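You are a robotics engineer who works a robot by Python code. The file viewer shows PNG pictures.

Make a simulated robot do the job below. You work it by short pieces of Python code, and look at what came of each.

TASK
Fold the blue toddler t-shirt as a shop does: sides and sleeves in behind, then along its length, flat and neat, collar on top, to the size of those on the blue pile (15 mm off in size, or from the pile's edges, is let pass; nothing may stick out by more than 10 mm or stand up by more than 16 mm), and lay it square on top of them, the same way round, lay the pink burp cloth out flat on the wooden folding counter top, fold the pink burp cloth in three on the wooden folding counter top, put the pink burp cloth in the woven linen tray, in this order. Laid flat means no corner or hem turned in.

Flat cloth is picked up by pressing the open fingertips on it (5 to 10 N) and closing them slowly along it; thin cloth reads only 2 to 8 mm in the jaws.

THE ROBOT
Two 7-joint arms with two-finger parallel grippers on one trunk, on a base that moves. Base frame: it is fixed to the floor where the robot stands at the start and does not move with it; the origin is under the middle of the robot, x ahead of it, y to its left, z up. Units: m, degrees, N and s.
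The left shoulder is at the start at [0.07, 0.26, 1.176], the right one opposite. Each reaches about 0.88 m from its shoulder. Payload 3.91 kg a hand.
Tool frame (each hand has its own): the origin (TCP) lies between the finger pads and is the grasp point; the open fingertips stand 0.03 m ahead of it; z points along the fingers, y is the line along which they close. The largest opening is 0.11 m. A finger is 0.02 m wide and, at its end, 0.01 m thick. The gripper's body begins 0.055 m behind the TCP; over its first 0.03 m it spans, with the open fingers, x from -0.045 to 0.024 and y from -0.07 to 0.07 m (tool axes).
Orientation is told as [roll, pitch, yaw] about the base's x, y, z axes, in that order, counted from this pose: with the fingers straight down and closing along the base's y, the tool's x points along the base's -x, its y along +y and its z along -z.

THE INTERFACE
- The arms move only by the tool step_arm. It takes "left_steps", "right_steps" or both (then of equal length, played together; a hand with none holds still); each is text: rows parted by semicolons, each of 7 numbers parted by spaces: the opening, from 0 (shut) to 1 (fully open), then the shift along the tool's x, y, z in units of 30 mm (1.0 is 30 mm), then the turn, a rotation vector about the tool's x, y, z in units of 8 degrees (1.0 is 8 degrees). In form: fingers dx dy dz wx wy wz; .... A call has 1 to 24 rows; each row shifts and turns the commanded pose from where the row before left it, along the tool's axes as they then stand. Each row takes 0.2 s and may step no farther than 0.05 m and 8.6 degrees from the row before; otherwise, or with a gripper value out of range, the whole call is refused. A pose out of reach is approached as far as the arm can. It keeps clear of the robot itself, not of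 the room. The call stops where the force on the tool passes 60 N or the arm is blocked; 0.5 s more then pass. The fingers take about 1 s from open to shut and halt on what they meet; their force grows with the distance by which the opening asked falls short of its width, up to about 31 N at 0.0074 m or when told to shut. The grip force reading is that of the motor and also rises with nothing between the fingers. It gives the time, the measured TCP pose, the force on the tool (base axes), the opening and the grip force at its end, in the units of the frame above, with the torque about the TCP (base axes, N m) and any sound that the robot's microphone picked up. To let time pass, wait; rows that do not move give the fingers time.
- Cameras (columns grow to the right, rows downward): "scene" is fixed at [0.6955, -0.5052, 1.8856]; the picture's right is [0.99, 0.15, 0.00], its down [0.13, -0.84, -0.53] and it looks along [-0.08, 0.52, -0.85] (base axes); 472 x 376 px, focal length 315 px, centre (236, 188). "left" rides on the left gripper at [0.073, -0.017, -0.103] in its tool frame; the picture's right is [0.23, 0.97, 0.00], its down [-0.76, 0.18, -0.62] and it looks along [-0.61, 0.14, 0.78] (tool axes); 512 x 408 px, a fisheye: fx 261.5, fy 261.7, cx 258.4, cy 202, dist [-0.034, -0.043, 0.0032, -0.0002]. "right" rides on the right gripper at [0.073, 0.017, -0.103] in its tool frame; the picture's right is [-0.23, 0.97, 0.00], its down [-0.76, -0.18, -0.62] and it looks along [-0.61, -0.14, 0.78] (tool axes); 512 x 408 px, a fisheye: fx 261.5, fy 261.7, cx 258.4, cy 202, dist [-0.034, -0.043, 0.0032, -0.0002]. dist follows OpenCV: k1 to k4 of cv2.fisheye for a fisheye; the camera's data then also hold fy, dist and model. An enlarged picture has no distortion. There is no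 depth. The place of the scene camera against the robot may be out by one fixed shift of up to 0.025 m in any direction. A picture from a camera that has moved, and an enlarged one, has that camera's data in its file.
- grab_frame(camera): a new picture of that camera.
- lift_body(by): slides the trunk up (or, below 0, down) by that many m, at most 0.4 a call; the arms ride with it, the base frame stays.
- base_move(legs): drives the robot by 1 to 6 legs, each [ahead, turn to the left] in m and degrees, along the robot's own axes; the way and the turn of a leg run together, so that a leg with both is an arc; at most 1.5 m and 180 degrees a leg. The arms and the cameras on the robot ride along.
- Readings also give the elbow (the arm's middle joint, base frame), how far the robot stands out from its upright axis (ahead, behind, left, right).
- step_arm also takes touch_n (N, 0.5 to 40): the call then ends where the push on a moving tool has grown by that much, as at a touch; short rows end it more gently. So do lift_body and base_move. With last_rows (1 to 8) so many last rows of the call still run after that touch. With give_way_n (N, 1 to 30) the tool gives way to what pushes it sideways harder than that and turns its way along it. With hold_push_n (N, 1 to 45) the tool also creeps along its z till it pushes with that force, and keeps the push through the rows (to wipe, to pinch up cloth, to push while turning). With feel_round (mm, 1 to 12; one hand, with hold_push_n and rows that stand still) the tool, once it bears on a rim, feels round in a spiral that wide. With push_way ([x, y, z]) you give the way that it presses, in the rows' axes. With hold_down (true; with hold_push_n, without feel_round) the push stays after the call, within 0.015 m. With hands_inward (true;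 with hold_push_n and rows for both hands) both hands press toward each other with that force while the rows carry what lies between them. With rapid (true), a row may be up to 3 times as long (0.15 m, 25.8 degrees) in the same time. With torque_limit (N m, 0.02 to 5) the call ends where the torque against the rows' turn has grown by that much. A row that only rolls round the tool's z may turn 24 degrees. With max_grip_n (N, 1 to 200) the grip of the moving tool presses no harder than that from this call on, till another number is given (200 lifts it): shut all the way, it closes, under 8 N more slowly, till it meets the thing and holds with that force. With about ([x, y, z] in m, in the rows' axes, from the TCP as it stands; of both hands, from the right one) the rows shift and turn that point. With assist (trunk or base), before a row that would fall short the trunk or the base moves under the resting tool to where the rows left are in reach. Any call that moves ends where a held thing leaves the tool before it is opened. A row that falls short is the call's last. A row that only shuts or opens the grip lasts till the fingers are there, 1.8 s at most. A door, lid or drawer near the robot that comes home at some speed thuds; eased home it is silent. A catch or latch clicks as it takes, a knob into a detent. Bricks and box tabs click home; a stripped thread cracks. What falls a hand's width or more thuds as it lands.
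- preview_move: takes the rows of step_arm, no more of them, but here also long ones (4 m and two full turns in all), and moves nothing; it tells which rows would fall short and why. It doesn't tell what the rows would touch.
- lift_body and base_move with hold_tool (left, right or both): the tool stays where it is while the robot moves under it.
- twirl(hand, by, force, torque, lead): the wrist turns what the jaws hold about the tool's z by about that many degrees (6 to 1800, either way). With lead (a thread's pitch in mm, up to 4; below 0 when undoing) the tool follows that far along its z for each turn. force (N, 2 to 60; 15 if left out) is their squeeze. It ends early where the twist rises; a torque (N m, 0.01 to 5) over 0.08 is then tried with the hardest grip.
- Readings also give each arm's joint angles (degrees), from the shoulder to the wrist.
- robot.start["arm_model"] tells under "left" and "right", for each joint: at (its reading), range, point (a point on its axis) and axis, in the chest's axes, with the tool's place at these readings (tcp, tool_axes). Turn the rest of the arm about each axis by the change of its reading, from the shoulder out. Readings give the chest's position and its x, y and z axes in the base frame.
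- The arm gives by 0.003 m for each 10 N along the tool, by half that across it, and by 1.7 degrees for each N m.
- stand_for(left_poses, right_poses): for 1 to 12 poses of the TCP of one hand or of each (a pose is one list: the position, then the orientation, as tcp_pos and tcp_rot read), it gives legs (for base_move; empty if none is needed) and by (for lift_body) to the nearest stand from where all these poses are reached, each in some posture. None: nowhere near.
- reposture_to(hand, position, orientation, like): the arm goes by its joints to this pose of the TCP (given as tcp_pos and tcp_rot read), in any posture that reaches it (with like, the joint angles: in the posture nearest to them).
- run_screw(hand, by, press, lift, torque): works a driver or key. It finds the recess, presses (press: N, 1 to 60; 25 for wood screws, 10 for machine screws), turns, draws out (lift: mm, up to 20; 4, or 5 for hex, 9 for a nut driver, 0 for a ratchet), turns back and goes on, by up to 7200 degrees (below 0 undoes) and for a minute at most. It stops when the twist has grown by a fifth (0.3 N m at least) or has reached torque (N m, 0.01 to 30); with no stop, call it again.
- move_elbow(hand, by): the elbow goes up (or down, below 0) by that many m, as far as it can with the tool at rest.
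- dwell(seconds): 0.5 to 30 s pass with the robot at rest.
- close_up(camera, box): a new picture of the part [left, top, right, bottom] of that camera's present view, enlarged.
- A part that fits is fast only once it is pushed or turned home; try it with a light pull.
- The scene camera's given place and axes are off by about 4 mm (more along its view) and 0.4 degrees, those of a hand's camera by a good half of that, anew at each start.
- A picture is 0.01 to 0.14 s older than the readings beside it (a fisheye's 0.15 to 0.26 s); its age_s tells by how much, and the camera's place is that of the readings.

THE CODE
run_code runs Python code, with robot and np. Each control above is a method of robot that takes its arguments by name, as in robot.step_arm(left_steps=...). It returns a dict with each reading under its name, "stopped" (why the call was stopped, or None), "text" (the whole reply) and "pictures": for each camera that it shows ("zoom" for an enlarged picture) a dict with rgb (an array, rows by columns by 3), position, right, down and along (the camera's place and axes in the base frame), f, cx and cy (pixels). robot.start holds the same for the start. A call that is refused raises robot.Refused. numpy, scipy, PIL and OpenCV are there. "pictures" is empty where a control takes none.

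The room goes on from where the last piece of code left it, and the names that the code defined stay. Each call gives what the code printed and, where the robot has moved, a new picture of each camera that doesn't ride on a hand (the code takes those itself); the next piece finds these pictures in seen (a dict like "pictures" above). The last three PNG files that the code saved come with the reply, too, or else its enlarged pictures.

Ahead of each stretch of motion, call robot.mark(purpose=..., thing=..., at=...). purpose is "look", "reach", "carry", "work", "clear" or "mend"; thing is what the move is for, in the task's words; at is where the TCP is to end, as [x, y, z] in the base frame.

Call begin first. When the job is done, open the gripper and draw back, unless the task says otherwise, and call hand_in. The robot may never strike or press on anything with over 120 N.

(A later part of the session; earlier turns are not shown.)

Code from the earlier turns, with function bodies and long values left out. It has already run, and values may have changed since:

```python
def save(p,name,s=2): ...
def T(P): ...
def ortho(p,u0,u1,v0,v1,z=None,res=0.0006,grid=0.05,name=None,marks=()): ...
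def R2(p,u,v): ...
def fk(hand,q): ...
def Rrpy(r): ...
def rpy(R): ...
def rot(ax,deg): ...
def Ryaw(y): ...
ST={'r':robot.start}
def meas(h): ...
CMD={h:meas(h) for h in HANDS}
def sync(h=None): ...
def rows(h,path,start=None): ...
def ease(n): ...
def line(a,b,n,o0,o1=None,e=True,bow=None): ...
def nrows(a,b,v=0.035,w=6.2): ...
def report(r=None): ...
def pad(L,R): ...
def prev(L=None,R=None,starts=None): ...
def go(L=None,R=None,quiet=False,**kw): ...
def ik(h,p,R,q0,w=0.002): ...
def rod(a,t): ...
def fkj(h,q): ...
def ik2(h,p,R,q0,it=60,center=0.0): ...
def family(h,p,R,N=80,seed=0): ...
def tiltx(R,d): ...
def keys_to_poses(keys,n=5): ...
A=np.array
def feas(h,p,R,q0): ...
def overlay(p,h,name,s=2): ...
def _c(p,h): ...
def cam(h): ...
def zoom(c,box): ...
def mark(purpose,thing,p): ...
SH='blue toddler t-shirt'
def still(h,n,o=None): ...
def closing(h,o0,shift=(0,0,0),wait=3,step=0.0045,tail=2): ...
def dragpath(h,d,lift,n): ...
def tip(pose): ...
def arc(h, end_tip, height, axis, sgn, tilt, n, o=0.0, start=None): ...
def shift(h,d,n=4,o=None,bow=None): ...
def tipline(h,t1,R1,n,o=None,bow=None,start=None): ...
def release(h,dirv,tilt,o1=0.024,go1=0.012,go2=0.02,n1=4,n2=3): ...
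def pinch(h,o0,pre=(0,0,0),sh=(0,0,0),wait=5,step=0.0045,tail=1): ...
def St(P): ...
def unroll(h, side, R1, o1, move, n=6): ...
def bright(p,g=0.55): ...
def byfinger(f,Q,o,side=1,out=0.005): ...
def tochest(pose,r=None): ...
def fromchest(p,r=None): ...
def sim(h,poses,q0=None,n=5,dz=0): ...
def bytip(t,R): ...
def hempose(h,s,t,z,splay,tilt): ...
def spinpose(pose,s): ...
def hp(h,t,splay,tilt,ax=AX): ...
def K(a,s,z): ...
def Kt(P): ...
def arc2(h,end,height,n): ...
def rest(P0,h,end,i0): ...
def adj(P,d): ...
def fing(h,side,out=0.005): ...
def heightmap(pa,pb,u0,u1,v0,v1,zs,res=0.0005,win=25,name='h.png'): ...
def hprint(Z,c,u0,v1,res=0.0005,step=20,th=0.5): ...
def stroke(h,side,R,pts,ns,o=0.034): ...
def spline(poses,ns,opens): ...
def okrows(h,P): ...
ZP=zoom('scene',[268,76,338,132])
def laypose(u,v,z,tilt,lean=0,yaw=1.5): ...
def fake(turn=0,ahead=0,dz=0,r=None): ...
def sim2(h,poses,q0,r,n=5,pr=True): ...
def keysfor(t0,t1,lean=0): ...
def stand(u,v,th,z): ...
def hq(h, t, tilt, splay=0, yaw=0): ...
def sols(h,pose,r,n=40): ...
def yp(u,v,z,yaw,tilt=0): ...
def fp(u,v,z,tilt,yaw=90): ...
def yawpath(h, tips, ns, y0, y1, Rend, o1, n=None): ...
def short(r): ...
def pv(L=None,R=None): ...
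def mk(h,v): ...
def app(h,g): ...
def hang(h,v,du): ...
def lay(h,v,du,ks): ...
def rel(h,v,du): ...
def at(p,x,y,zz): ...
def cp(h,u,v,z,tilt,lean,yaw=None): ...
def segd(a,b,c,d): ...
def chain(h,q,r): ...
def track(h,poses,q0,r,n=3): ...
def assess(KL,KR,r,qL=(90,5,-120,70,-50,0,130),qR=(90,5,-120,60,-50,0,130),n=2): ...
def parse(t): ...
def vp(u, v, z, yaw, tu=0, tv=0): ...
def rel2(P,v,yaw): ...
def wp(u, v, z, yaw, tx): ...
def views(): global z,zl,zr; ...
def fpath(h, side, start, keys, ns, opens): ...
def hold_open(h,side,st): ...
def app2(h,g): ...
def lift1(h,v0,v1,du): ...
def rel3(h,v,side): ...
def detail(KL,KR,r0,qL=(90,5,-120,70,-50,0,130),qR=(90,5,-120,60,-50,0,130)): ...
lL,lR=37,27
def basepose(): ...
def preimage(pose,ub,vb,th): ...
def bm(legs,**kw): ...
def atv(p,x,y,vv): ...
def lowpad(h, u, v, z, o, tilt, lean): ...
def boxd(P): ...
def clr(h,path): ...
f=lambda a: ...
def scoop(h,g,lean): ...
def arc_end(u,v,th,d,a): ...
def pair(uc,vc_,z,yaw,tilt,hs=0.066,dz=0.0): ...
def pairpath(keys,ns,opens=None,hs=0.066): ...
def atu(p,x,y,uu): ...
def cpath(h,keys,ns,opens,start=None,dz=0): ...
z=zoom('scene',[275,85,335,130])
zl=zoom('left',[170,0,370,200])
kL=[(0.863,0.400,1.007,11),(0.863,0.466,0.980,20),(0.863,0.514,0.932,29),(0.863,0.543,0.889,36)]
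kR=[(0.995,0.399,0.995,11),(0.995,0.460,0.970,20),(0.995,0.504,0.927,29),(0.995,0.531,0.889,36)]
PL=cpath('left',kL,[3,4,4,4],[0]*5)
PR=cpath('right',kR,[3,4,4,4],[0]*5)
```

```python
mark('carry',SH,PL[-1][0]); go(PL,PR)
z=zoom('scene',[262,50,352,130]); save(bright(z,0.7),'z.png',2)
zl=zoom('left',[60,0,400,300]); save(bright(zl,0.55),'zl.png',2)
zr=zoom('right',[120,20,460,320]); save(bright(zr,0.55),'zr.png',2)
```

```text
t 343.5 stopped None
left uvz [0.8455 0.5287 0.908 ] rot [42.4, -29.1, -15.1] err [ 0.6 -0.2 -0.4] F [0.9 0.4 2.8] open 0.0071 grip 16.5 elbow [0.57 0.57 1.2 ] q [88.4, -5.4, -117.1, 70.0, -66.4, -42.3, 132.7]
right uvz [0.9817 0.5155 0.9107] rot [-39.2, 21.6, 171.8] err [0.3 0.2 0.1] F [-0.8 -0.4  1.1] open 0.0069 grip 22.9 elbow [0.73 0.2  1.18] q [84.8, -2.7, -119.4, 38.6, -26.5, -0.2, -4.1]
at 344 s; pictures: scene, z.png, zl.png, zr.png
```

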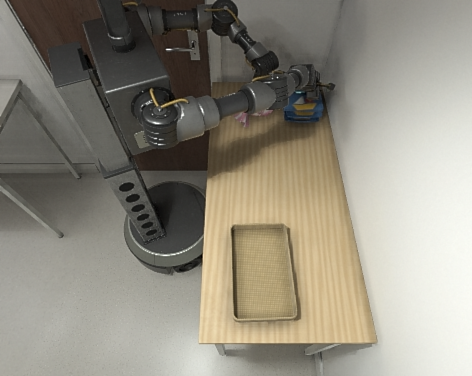

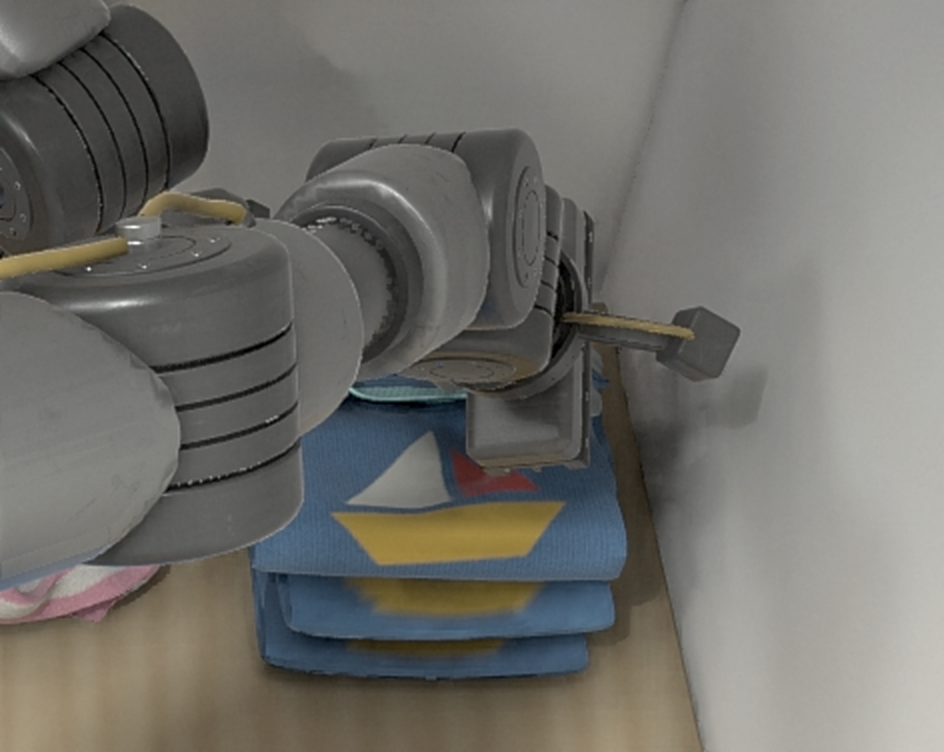

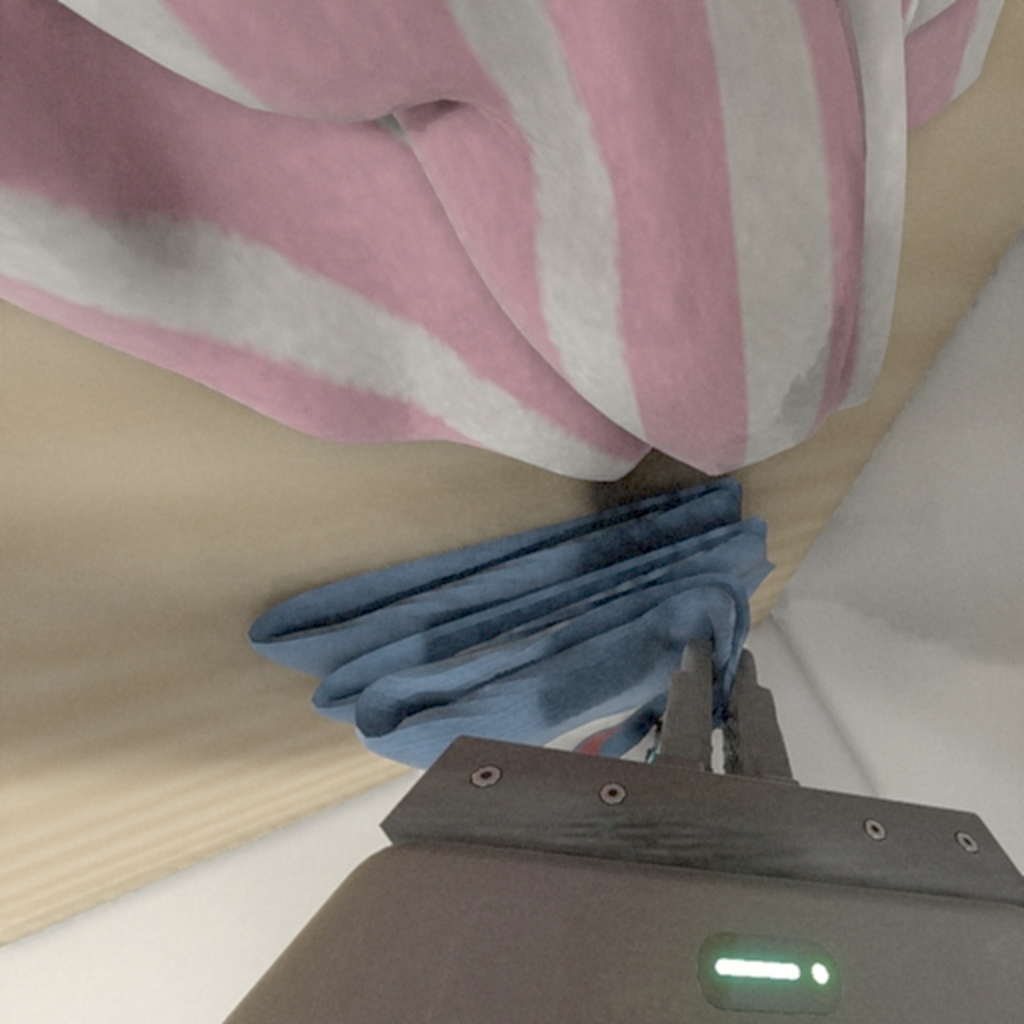

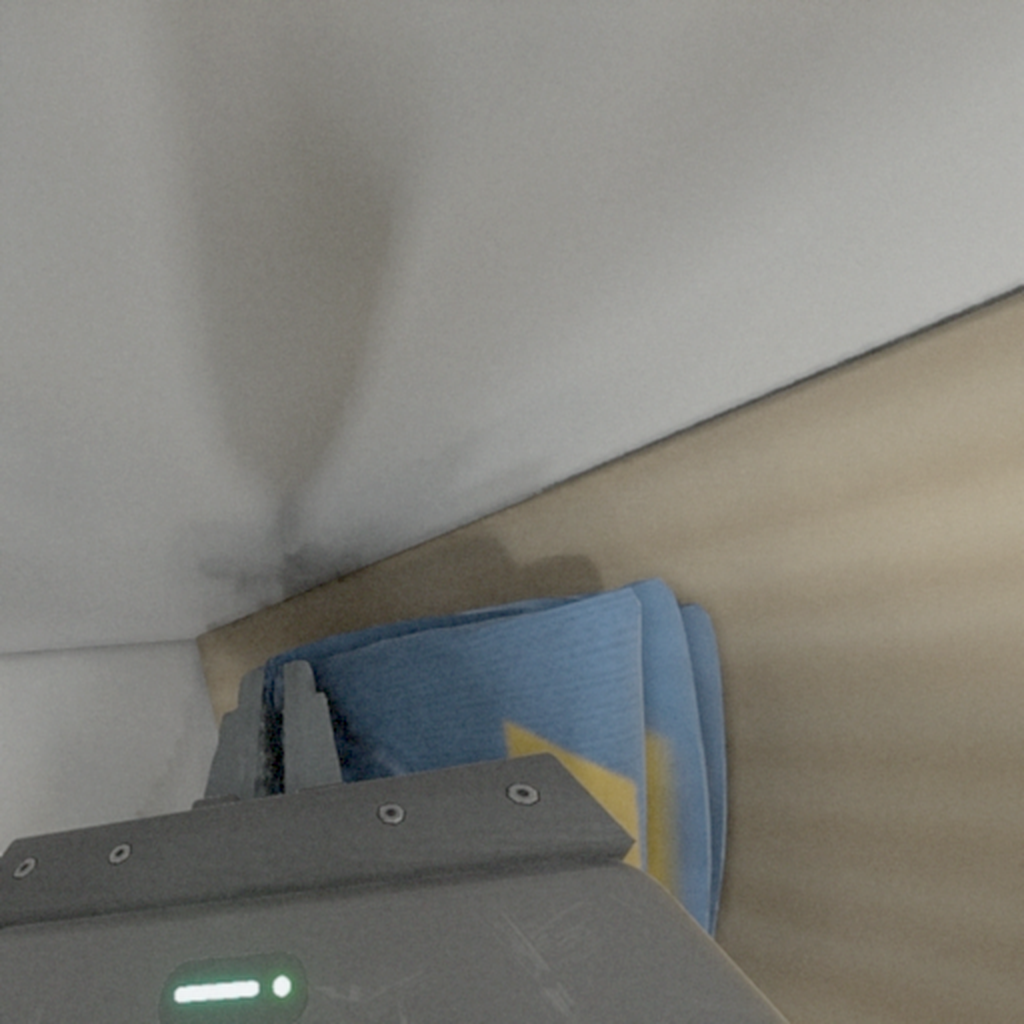

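```python
for nm,(x,y) in dict(noseL=(256,566),noseM=(440,579),noseR=(618,578),sideR=(626,540)).items():
    print(nm,[f(at(z,x,y,zz)) for zz in (0.857,0.862,0.867)])
for nm,(x,y) in dict(nose=(357,715),nosebot=(385,680),nosetop=(385,738),pile=(314,700),low=(249,635),curl=(740,595),lowsh=(740,485),topsh=(765,522),tipx=(772,568)).items():
    print(nm,[f(atu(zl,x,y,u)) for u in (0.836,0.842,0.85)])
for nm,(x,y) in dict(nose=(640,600),nose2=(645,850),pile=(665,583),pile2=(708,850),low=(706,608),low2=(727,800)).items():
    print(nm,[f(at(zr,x,y,zz)) for zz in (0.832,0.847,0.865,0.87)])
```

```text
noseL [[0.835, 0.445, 0.857], [0.834, 0.439, 0.862], [0.833, 0.434, 0.867]]
noseM [[0.924, 0.436, 0.857], [0.922, 0.431, 0.862], [0.921, 0.426, 0.867]]
noseR [[1.01, 0.436, 0.857], [1.008, 0.431, 0.862], [1.006, 0.426, 0.867]]
sideR [[1.017, 0.462, 0.857], [1.015, 0.457, 0.862], [1.013, 0.452, 0.867]]
nose [[0.836, 0.4277, 0.8672], [0.842, 0.4243, 0.8641], [0.85, 0.4197, 0.8599]]
nosebot [[0.836, 0.4371, 0.8597], [0.842, 0.4342, 0.8562], [0.85, 0.4303, 0.8514]]
nosetop [[0.836, 0.432, 0.8769], [0.842, 0.4288, 0.8743], [0.85, 0.4246, 0.8708]]
pile [[0.836, 0.4195, 0.8584], [0.842, 0.4156, 0.8548], [0.85, 0.4105, 0.85]]
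low [[0.836, 0.4104, 0.8326], [0.842, 0.406, 0.8276], [0.85, 0.4002, 0.8209]]
curl [[0.836, 0.5555, 0.8747], [0.842, 0.5589, 0.8719], [0.85, 0.5636, 0.8682]]
lowsh [[0.836, 0.5817, 0.8278], [0.842, 0.5865, 0.8226], [0.85, 0.593, 0.8155]]
topsh [[0.836, 0.5829, 0.8481], [0.842, 0.5879, 0.8439], [0.85, 0.5944, 0.8383]]
tipx [[0.836, 0.5744, 0.8687], [0.842, 0.5788, 0.8656], [0.85, 0.5848, 0.8615]]
nose [[1.0, 0.419, 0.832], [1.0, 0.42, 0.847], [1.0, 0.421, 0.865], [1.0, 0.421, 0.87]]
nose2 [[0.909, 0.419, 0.832], [0.917, 0.419, 0.847], [0.927, 0.42, 0.865], [0.93, 0.421, 0.87]]
pile [[1.003, 0.414, 0.832], [1.003, 0.415, 0.847], [1.003, 0.416, 0.865], [1.002, 0.417, 0.87]]
pile2 [[0.913, 0.404, 0.832], [0.92, 0.406, 0.847], [0.929, 0.408, 0.865], [0.932, 0.409, 0.87]]
low [[0.993, 0.405, 0.832], [0.994, 0.407, 0.847], [0.995, 0.41, 0.865], [0.995, 0.41, 0.87]]
low2 [[0.931, 0.4, 0.832], [0.937, 0.402, 0.847], [0.945, 0.405, 0.865], [0.947, 0.406, 0.87]]
at 344 s; pictures: none, as the robot has not moved
```

```python
kL=[(0.864,0.500,0.950,28),(0.865,0.440,1.003,17),(0.867,0.396,1.021,11),(0.868,0.381,1.014,10),(0.868,0.384,1.003,11),(0.867,0.446,0.978,20),(0.865,0.493,0.932,29),(0.864,0.522,0.889,36)]
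kR=[(0.996,0.490,0.944,28),(0.997,0.436,0.992,17),(0.999,0.397,1.009,11),(1.000,0.385,1.002,10),(1.000,0.388,0.992,11),(0.999,0.445,0.968,20),(0.997,0.488,0.927,29),(0.996,0.516,0.889,36)]
ns=[3,3,3,2,2,4,4,3]
PL=cpath('left',kL,ns,[0]*9); PR=cpath('right',kR,ns,[0]*9)
print(len(PL),okrows('left',PL),pv(PL,PR))
d=[np.linalg.norm(tip(a)-tip(b)) for a,b in zip(PL,PR)]; print(np.round(d,4))
mark('mend',SH,PL[-1][0]); go(PL,PR)
z=zoom('scene',[262,50,352,130]); save(bright(z,0.7),'z.png',2)
zl=zoom('left',[110,130,340,300]); save(bright(zl,0.55),'zl.png',2)
zr=zoom('right',[170,140,390,320]); save(bright(zr,0.55),'zr.png',2)
```

```text
24 (np.float64(0.0282), np.float64(3.67)) OK
[0.1325 0.1325 0.1325 0.1325 0.1325 0.1325 0.1325 0.1325 0.1325 0.1326
 0.1326 0.1326 0.1325 0.1325 0.1324 0.1324 0.1324 0.1323 0.1323 0.1322
 0.1322 0.1322 0.1321 0.1321]
t 349.6 stopped None
left uvz [0.8462 0.5082 0.9081] rot [42.2, -29.1, -15.3] err [ 0.2  0.3 -0.3] F [0.9 0.5 2.8] open 0.007 grip 15.4 elbow [0.57 0.56 1.2 ] q [87.9, -7.7, -115.8, 68.7, -68.4, -42.5, 133.6]
right uvz [0.9831 0.5008 0.91  ] rot [-38.9, 21.7, 171.9] err [ 0.7  0.6 -0.6] F [-0.4 -0.4  1.1] open 0.0069 grip 22.9 elbow [0.74 0.18 1.18] q [85.7, 0.4, -118.7, 43.7, -26.6, -2.4, -4.3]
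at 350 s; pictures: scene, z.png, zl.png, zr.png
```

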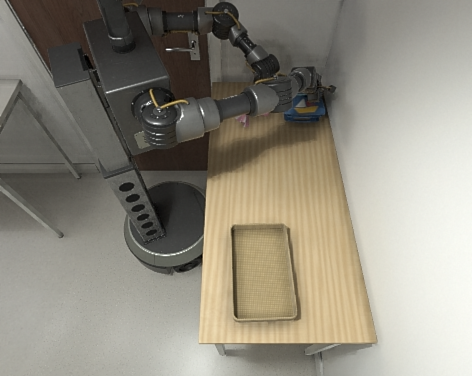

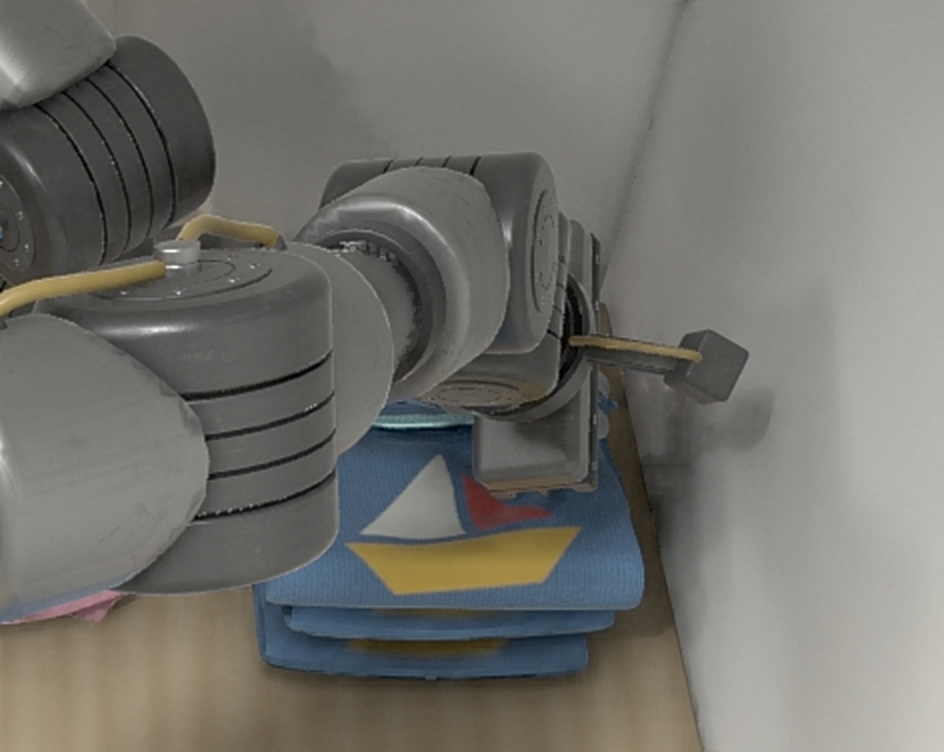

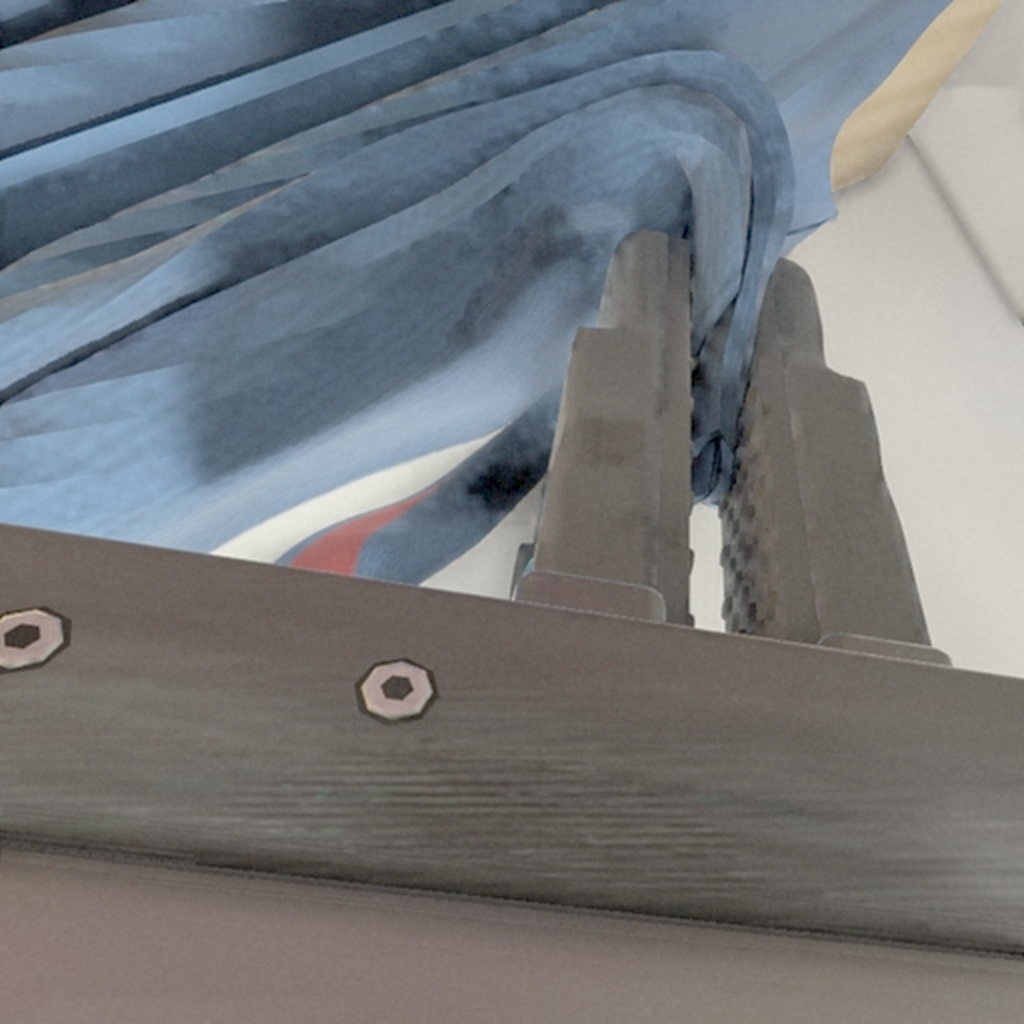

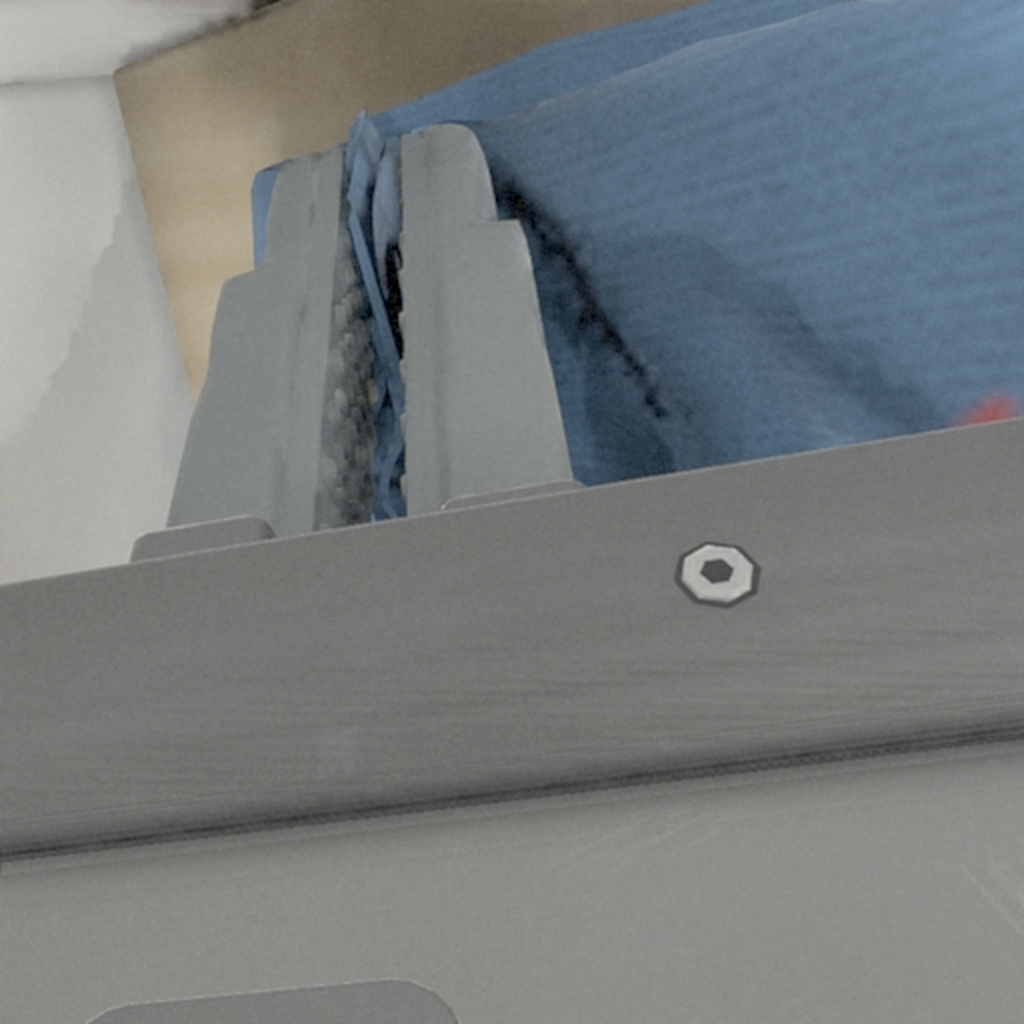

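```python
for nm,(x,y) in dict(noseL=(268,598),noseM=(450,608),noseR=(638,604),sideR=(643,575)).items():
    print(nm,[f(at(z,x,y,zz)) for zz in (0.857,0.862,0.867)])
zl=zoom('left',[60,0,400,300]); save(bright(zl,0.55),'zl.png',2)
zr=zoom('right',[120,20,460,320]); save(bright(zr,0.55),'zr.png',2)
ortho(zr,0.88,1.06,0.36,0.62,z=0.86,res=0.0003,grid=0.02,name='o.png')
```

```text
noseL [[0.839, 0.423, 0.857], [0.838, 0.418, 0.862], [0.837, 0.413, 0.867]]
noseM [[0.926, 0.416, 0.857], [0.925, 0.411, 0.862], [0.923, 0.406, 0.867]]
noseR [[1.017, 0.419, 0.857], [1.015, 0.414, 0.862], [1.013, 0.409, 0.867]]
sideR [[1.022, 0.438, 0.857], [1.02, 0.433, 0.862], [1.018, 0.428, 0.867]]
at 350 s; pictures: zl.png, zr.png, o.png
```

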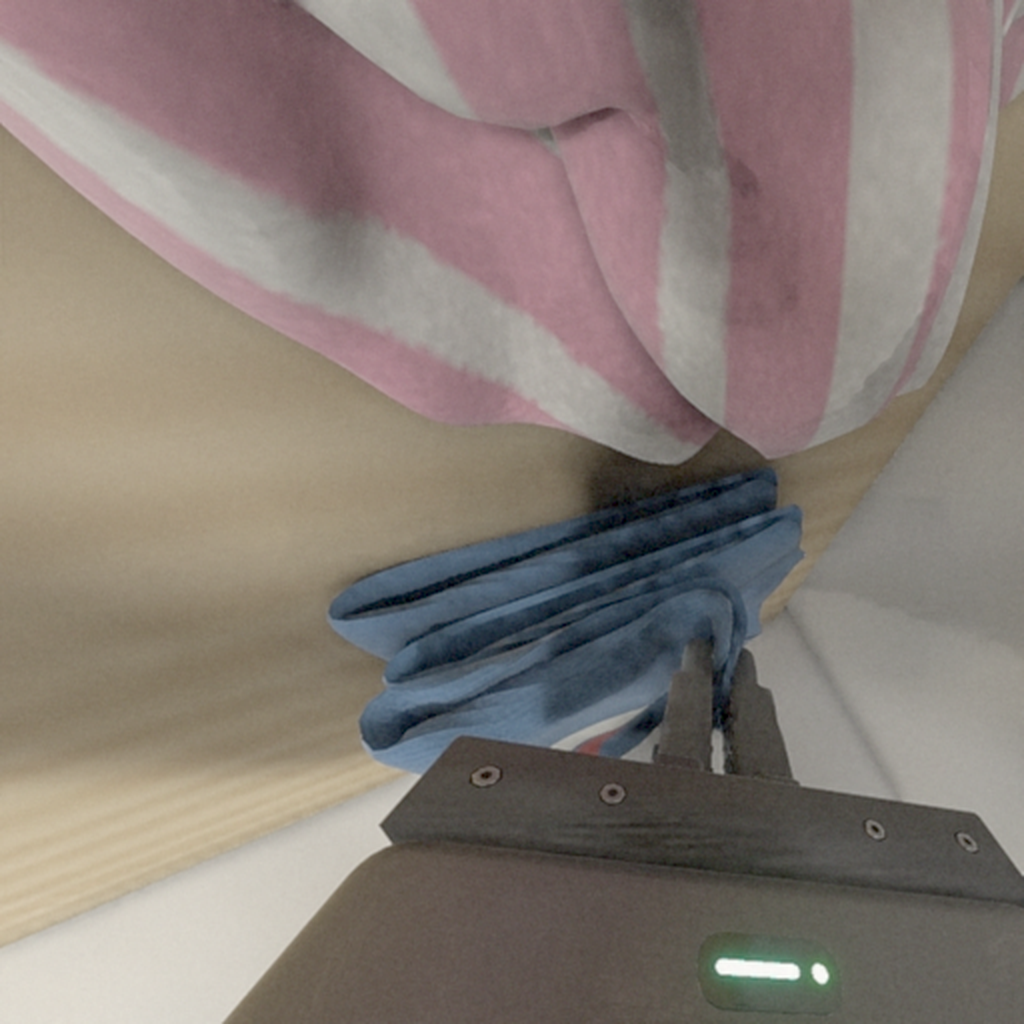

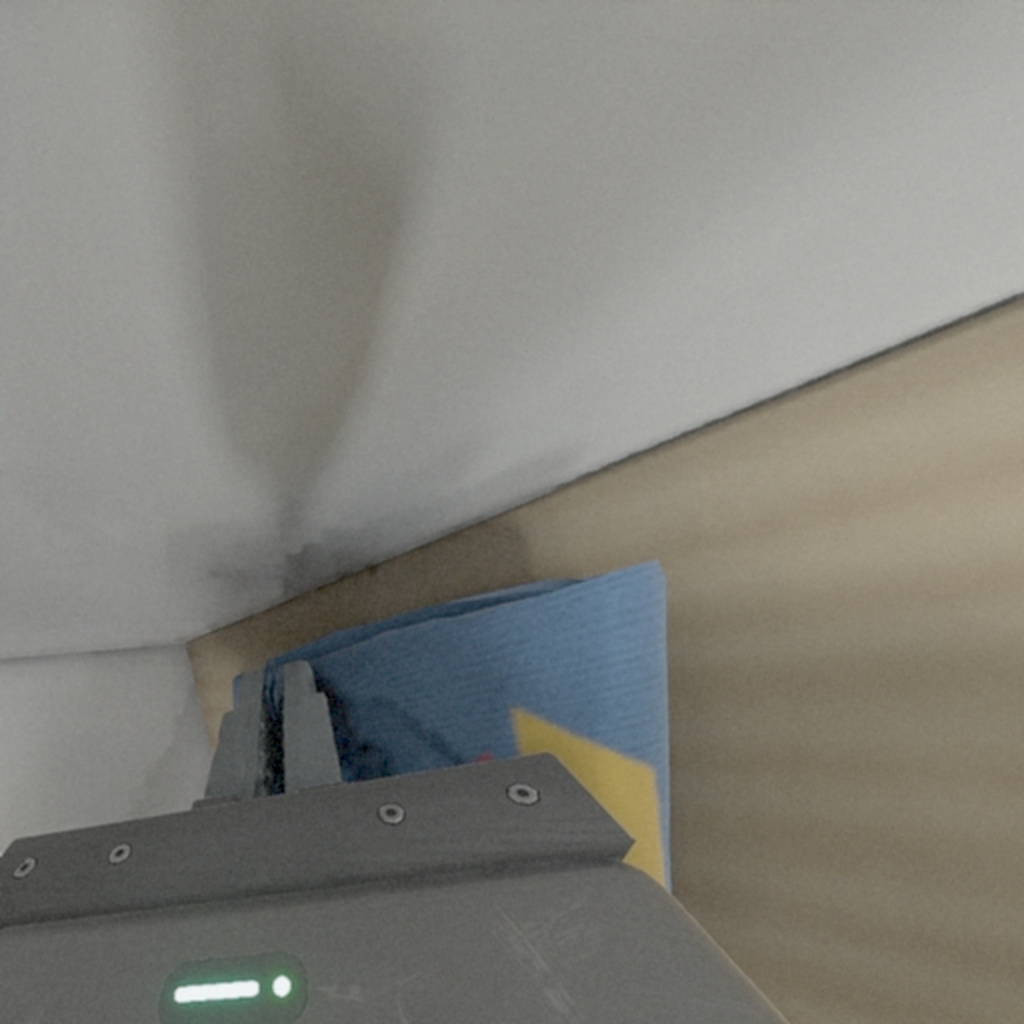

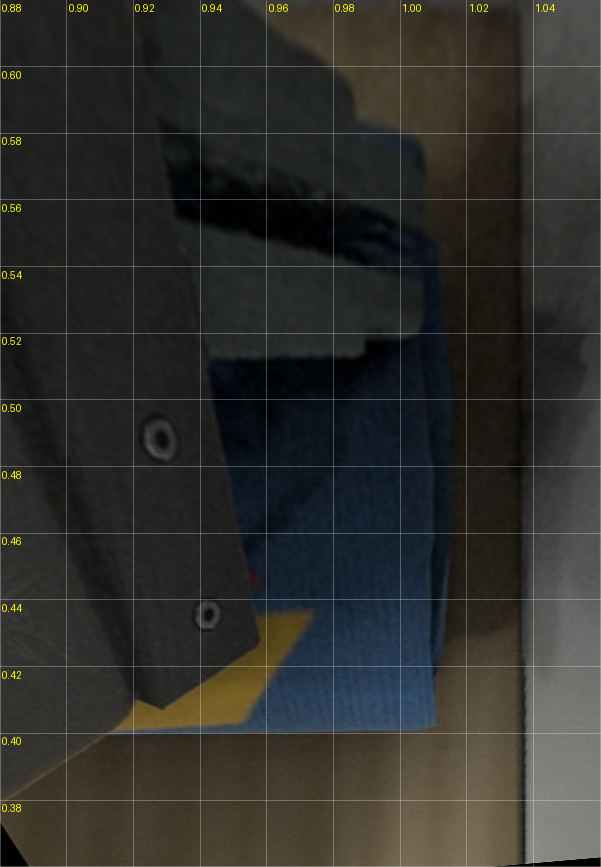

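```python
def lpc(h,u,v,z,tilt,o):
    lean=lL if h=='left' else lR
    p,R=cp(h,u,v,z,tilt,lean); n=R[:,1]*np.sign(T(R[:,1])[1]); return (p+n*o/2,R)
def relpath(h,u,v0,ve,te,oe=0.042):
    K=[CMD[h],cp(h,u,v0+0.005,0.889,36,lL if h=='left' else lR),lpc(h,u,v0+0.008,0.888,36,0.03),lpc(h,u,(v0+0.008+ve)/2,0.889,(36+te)/2,oe),lpc(h,u,ve,0.891,te,oe),lpc(h,u,ve+0.002,0.935,te,oe)]
    P=line(K[0],K[1],2,0)+spline(K[1:],[3,3,3,3],[0.007,0.03,oe,oe,oe])
    return K,P
for te in (30,36,42):
    KL,PL=relpath('left',0.864,0.522,0.580,te); KR,PR=relpath('right',0.996,0.516,0.574,te)
    print(te,pv(PL,PR))
KL,PL=relpath('left',0.864,0.522,0.580,38); KR,PR=relpath('right',0.996,0.516,0.574,38)
detail(KL,KR,ST['r'],ST['r']['left_joint angles'],ST['r']['right_joint angles'])
```

```text
30 right hand would fall short: row 8, 9, 10, 11 (row 8: the arm is stretched; short by 0.006 m and 0.0 degrees; no clear posture rea
36 right hand would fall short: row 9, 10, 11 (row 9: joint 3 at its end (1 is at the shoulder); short by 0.005 m and 0.0 degrees; th
42 OK
{'eL': 0.0001, 'eR': 0.0115, 'mL': 13.0, 'mR': 0.0, 'd': 0.011, 'wall': -0.008}
left [  85   -6 -109   68  -70  -48  129] 0.0 elbow [0.57 0.57 1.18] umax fing 0.873 vmax upper 0.634 zmin body 0.893
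left [  84   -5 -107   68  -70  -49  127] 0.0 elbow [0.56 0.58 1.18] umax fing 0.873 vmax upper 0.641 zmin body 0.893
left [  85   -2 -106   70  -70  -49  126] 0.0 elbow [0.56 0.59 1.18] umax fing 0.873 vmax upper 0.655 zmin body 0.901
left [  85    1 -106   71  -68  -50  123] 0.0 elbow [0.55 0.61 1.19] umax fing 0.873 vmax upper 0.678 zmin body 0.904
left [  85    4 -105   72  -67  -51  119] 0.0 elbow [0.55 0.63 1.19] umax fing 0.873 vmax upper 0.696 zmin body 0.905
left [  91    4 -107   75  -71  -46  125] 0.0001 elbow [0.55 0.63 1.23] umax fing 0.873 vmax upper 0.696 zmin body 0.949
right [  83    2 -109   43  -30   -6  -12] 0.0 elbow [0.74 0.17 1.17] umax cam 1.026 vmax body 0.543 zmin body 0.892
right [  82    1 -105   41  -32   -6  -16] 0.0 elbow [0.74 0.18 1.17] umax cam 1.026 vmax body 0.548 zmin body 0.892
right [  81   -2 -102   35  -33   -5  -19] 0.0 elbow [0.73 0.19 1.16] umax cam 1.026 vmax body 0.563 zmin body 0.9
right [  82  -13 -118   17  -29    9   -9] 0.0001 elbow [0.69 0.25 1.16] umax cam 1.026 vmax body 0.591 zmin body 0.903
right [  85  -15 -147   24  -14   15   22] 0.0115 elbow [0.69 0.25 1.17] umax cam 1.019 vmax body 0.606 zmin body 0.906
right [  85  -19 -147   12  -18   24   19] 0.0003 elbow [0.67 0.27 1.17] umax cam 1.026 vmax body 0.616 zmin body 0.948
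at 350 s; pictures: scene
```

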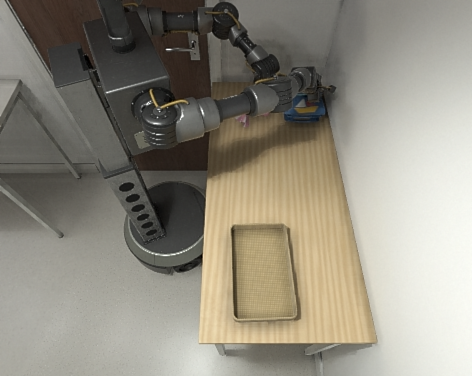

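```python
def relpath(h,u,v0,ve,te,oe=0.038):
    lean=lL if h=='left' else lR
    K=[CMD[h],cp(h,u,v0+0.005,0.889,36,lean),lpc(h,u,v0+0.007,0.888,37,0.028),lpc(h,u,(v0+0.007+ve)/2,0.8895,(37+te)/2,oe),lpc(h,u,ve,0.892,te,oe),lpc(h,u,ve+0.001,0.935,te+2,oe)]
    P=line(K[0],K[1],2,0)+spline(K[1:],[3,3,3,3],[0.007,0.028,oe,oe,oe])
    return K,P
KL,PL=relpath('left',0.864,0.522,0.576,46); KR,PR=relpath('right',0.996,0.516,0.571,42)
print(pv(PL,PR))
detail(KL,KR,ST['r'],ST['r']['left_joint angles'],ST['r']['right_joint angles'])
def lows(h,P):
    out=[]
    for p,R,o in P:
        b=A([T(p+R@A([x,y,zz])) for x in(-0.045,0.024) for y in(-0.07,0.07) for zz in(-0.055,-0.085)]); i=b[:,2].argmin()
        fg=A([T(p+R@A([x,s*(o/2+y),0.03])) for x in(-0.01,0.01) for y in(0,0.01) for s in(-1,1)]); j=fg[:,2].argmin()
        out.append(np.r_[b[i],fg[j]])
    return np.round(out,3)
print(lows('left',PL)); print(lows('right',PR))
```

```text
OK
{'eL': 0.0001, 'eR': 0.0002, 'mL': 10.0, 'mR': 8.0, 'd': 0.001, 'wall': 0.024}
left [  85   -6 -109   68  -70  -48  129] 0.0 elbow [0.57 0.57 1.18] umax fing 0.873 vmax upper 0.634 zmin body 0.893
left [  84   -5 -107   68  -70  -49  127] 0.0 elbow [0.56 0.58 1.18] umax fing 0.873 vmax upper 0.641 zmin body 0.893
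left [  85   -3 -107   69  -71  -50  126] 0.0001 elbow [0.56 0.58 1.18] umax fing 0.873 vmax upper 0.65 zmin body 0.899
left [  85   -2 -109   69  -71  -51  125] 0.0001 elbow [0.56 0.59 1.19] umax fing 0.873 vmax upper 0.657 zmin body 0.897
left [  85   -1 -109   68  -72  -54  122] 0.0001 elbow [0.56 0.6  1.18] umax fing 0.873 vmax upper 0.662 zmin body 0.893
left [  95   -6 -122   72  -74  -42  134] 0.0001 elbow [0.57 0.57 1.24] umax fing 0.873 vmax upper 0.637 zmin body 0.933
right [  83    2 -109   43  -30   -6  -12] 0.0 elbow [0.74 0.17 1.17] umax cam 1.026 vmax body 0.543 zmin body 0.892
right [  82    1 -105   41  -32   -6  -16] 0.0 elbow [0.74 0.18 1.17] umax cam 1.026 vmax body 0.548 zmin body 0.892
right [  81   -1 -102   37  -32   -6  -19] 0.0 elbow [0.73 0.19 1.16] umax cam 1.026 vmax body 0.559 zmin body 0.898
right [  80   -7 -101   25  -31   -1  -22] 0.0001 elbow [0.71 0.22 1.16] umax cam 1.026 vmax body 0.582 zmin body 0.899
right [  80  -15 -132   14  -18   15    6] 0.0002 elbow [0.68 0.26 1.15] umax cam 1.026 vmax body 0.602 zmin body 0.898
right [  86   -8 -115   30  -25    4   -4] 0.0001 elbow [0.71 0.22 1.19] umax cam 1.026 vmax body 0.599 zmin body 0.938
[[0.794 0.436 0.891 0.856 0.52  0.878]
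 [0.794 0.439 0.891 0.856 0.522 0.878]
 [0.794 0.442 0.893 0.856 0.519 0.876]
 [0.794 0.447 0.895 0.856 0.521 0.876]
 [0.794 0.452 0.897 0.856 0.525 0.877]
 [0.794 0.46  0.897 0.856 0.531 0.877]
 [0.794 0.47  0.896 0.856 0.54  0.878]
 [0.794 0.479 0.896 0.856 0.549 0.878]
 [0.794 0.488 0.895 0.856 0.559 0.879]
 [0.794 0.498 0.893 0.856 0.569 0.88 ]
 [0.794 0.502 0.892 0.856 0.573 0.881]
 [0.794 0.502 0.902 0.856 0.574 0.891]
 [0.794 0.503 0.92  0.856 0.574 0.91 ]
 [0.794 0.503 0.933 0.856 0.575 0.924]]
[[0.917 0.429 0.893 0.987 0.513 0.879]
 [0.917 0.432 0.893 0.987 0.516 0.879]
 [0.917 0.435 0.894 0.987 0.512 0.877]
 [0.917 0.439 0.896 0.987 0.514 0.878]
 [0.917 0.445 0.898 0.987 0.518 0.878]
 [0.917 0.453 0.899 0.987 0.524 0.879]
 [0.917 0.463 0.9   0.987 0.533 0.879]
 [0.917 0.472 0.9   0.987 0.542 0.88 ]
 [0.917 0.482 0.899 0.987 0.552 0.88 ]
 [0.917 0.492 0.899 0.987 0.562 0.881]
 [0.917 0.496 0.899 0.987 0.567 0.882]
 [0.917 0.496 0.909 0.987 0.567 0.892]
 [0.917 0.497 0.927 0.987 0.568 0.911]
 [0.917 0.497 0.939 0.987 0.568 0.925]]
at 350 s; pictures: scene
```

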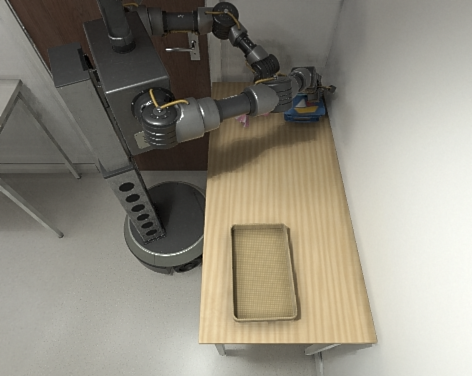

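```python
mark('carry',SH,PL[10][0]); go(PL[:11],PR[:11])
zl=zoom('left',[40,60,380,340]); save(bright(zl,0.55),'zl.png',2)
zr=zoom('right',[120,20,460,320]); save(bright(zr,0.55),'zr.png',2)
z=zoom('scene',[262,50,352,130]); save(bright(z,0.7),'z.png',2)
```

```text
t 352.3 stopped None
left uvz [0.8463 0.5719 0.922 ] rot [52.6, -24.9, -20.0] err [ 0.3 -0.1 -0.3] F [0.7 0.9 2.1] open 0.0391 grip 0.0 elbow [0.57 0.58 1.21] q [89.7, -5.1, -121.4, 69.3, -69.1, -45.7, 130.7]
right uvz [0.9832 0.5686 0.9242] rot [-45.0, 19.6, 169.8] err [ 0.8  1.4 -0.4] F [-0.1 -0.1  0.7] open 0.0368 grip 0.0 elbow [0.67 0.26 1.14] q [79.2, -17.0, -146.3, 10.7, -11.7, 20.5, 19.9]
at 352 s; pictures: scene, zl.png, zr.png, z.png
```

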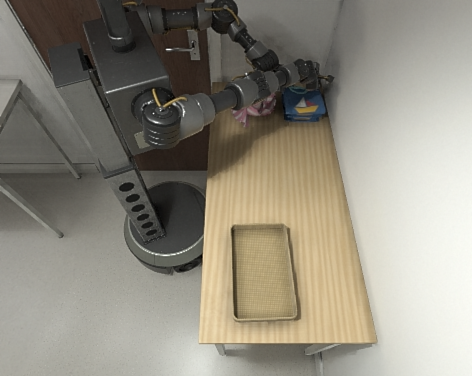

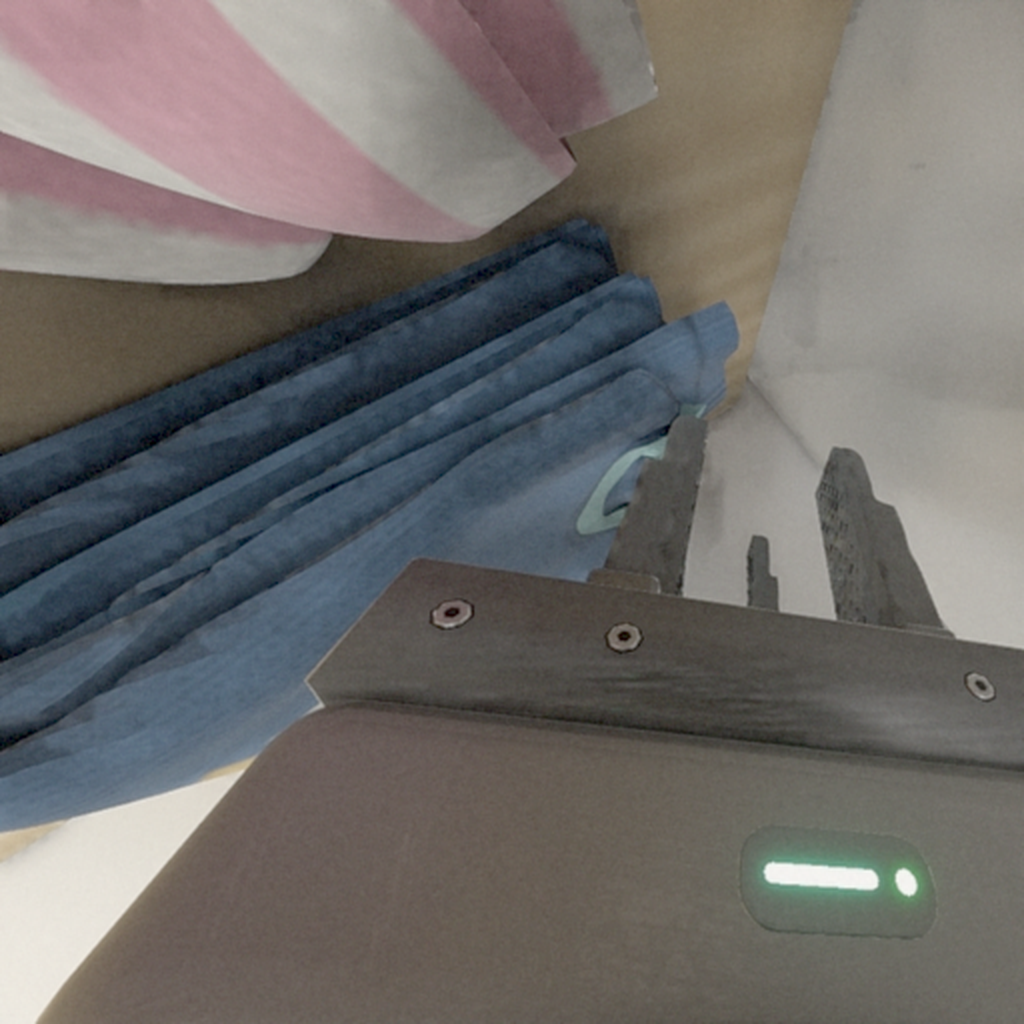

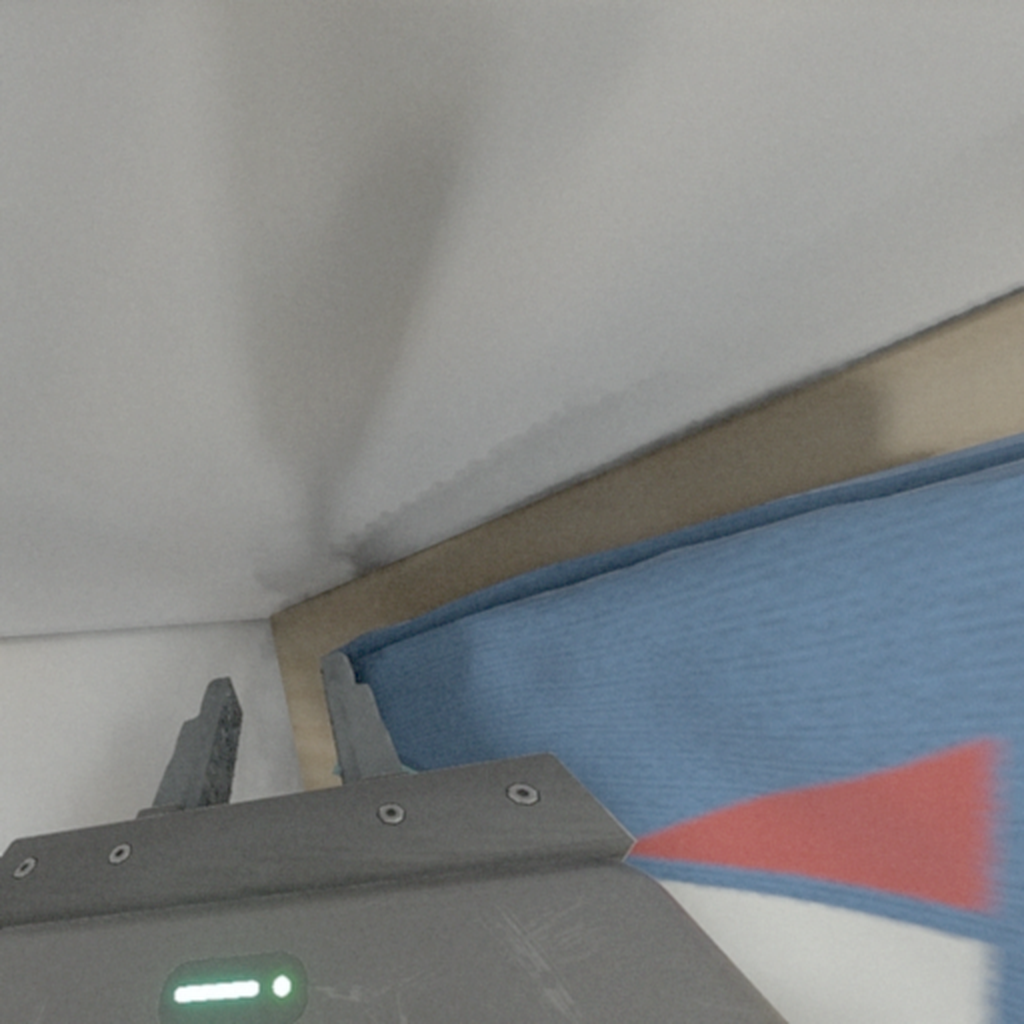

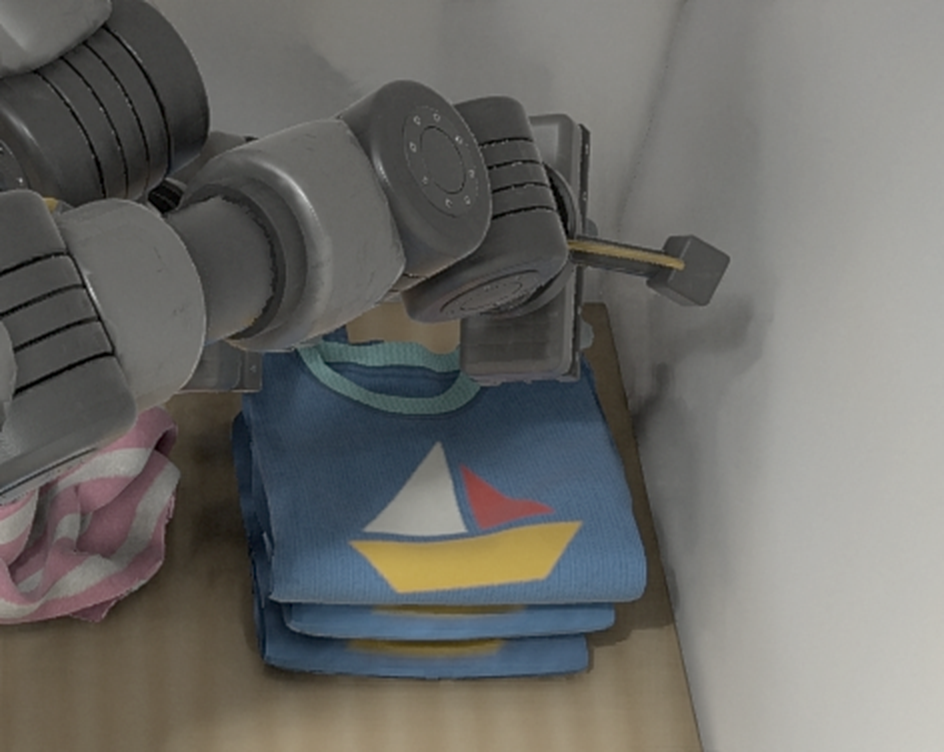

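```python
for nm,(x,y) in dict(hemc=(724,303),hemc2=(738,345),hem3=(722,395),sh=(640,370),sh2=(668,388),pilesh=(640,277),pilesh2=(658,300),lowsh=(590,222),lowsh2=(610,250),mint=(700,410)).items():
    print(nm,[f(atu(zl,x,y,u)) for u in (0.835,0.845,0.86,0.88)])
zl2=zoom('left',[215,130,315,230]); save(bright(zl2,0.55),'zl2.png',2)
zs=zoom('scene',[275,72,335,122]); save(bright(zs,0.6),'zs.png',2)
```

```text
hemc [[0.835, 0.5971, 0.8672], [0.845, 0.603, 0.8612], [0.86, 0.6118, 0.8523], [0.88, 0.6236, 0.8404]]
hemc2 [[0.835, 0.5923, 0.88], [0.845, 0.5978, 0.8752], [0.86, 0.606, 0.868], [0.88, 0.6169, 0.8585]]
hem3 [[0.835, 0.5793, 0.8899], [0.845, 0.5835, 0.8861], [0.86, 0.5899, 0.8802], [0.88, 0.5985, 0.8725]]
sh [[0.835, 0.5652, 0.8726], [0.845, 0.5682, 0.8672], [0.86, 0.5727, 0.859], [0.88, 0.5786, 0.8481]]
sh2 [[0.835, 0.5683, 0.8807], [0.845, 0.5716, 0.876], [0.86, 0.5765, 0.8689], [0.88, 0.5831, 0.8595]]
pilesh [[0.835, 0.5815, 0.8489], [0.845, 0.586, 0.8413], [0.86, 0.5927, 0.8299], [0.88, 0.6017, 0.8147]]
pilesh2 [[0.835, 0.5815, 0.8574], [0.845, 0.586, 0.8505], [0.86, 0.5927, 0.8403], [0.88, 0.6017, 0.8266]]
lowsh [[0.835, 0.5798, 0.8275], [0.845, 0.5841, 0.818], [0.86, 0.5906, 0.8036], [0.88, 0.5992, 0.7845]]
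lowsh2 [[0.835, 0.5794, 0.8378], [0.845, 0.5836, 0.8292], [0.86, 0.5901, 0.8162], [0.88, 0.5986, 0.799]]
mint [[0.835, 0.5717, 0.8903], [0.845, 0.5752, 0.8865], [0.86, 0.5806, 0.8807], [0.88, 0.5878, 0.8731]]
at 352 s; pictures: zl2.png, zs.png
```

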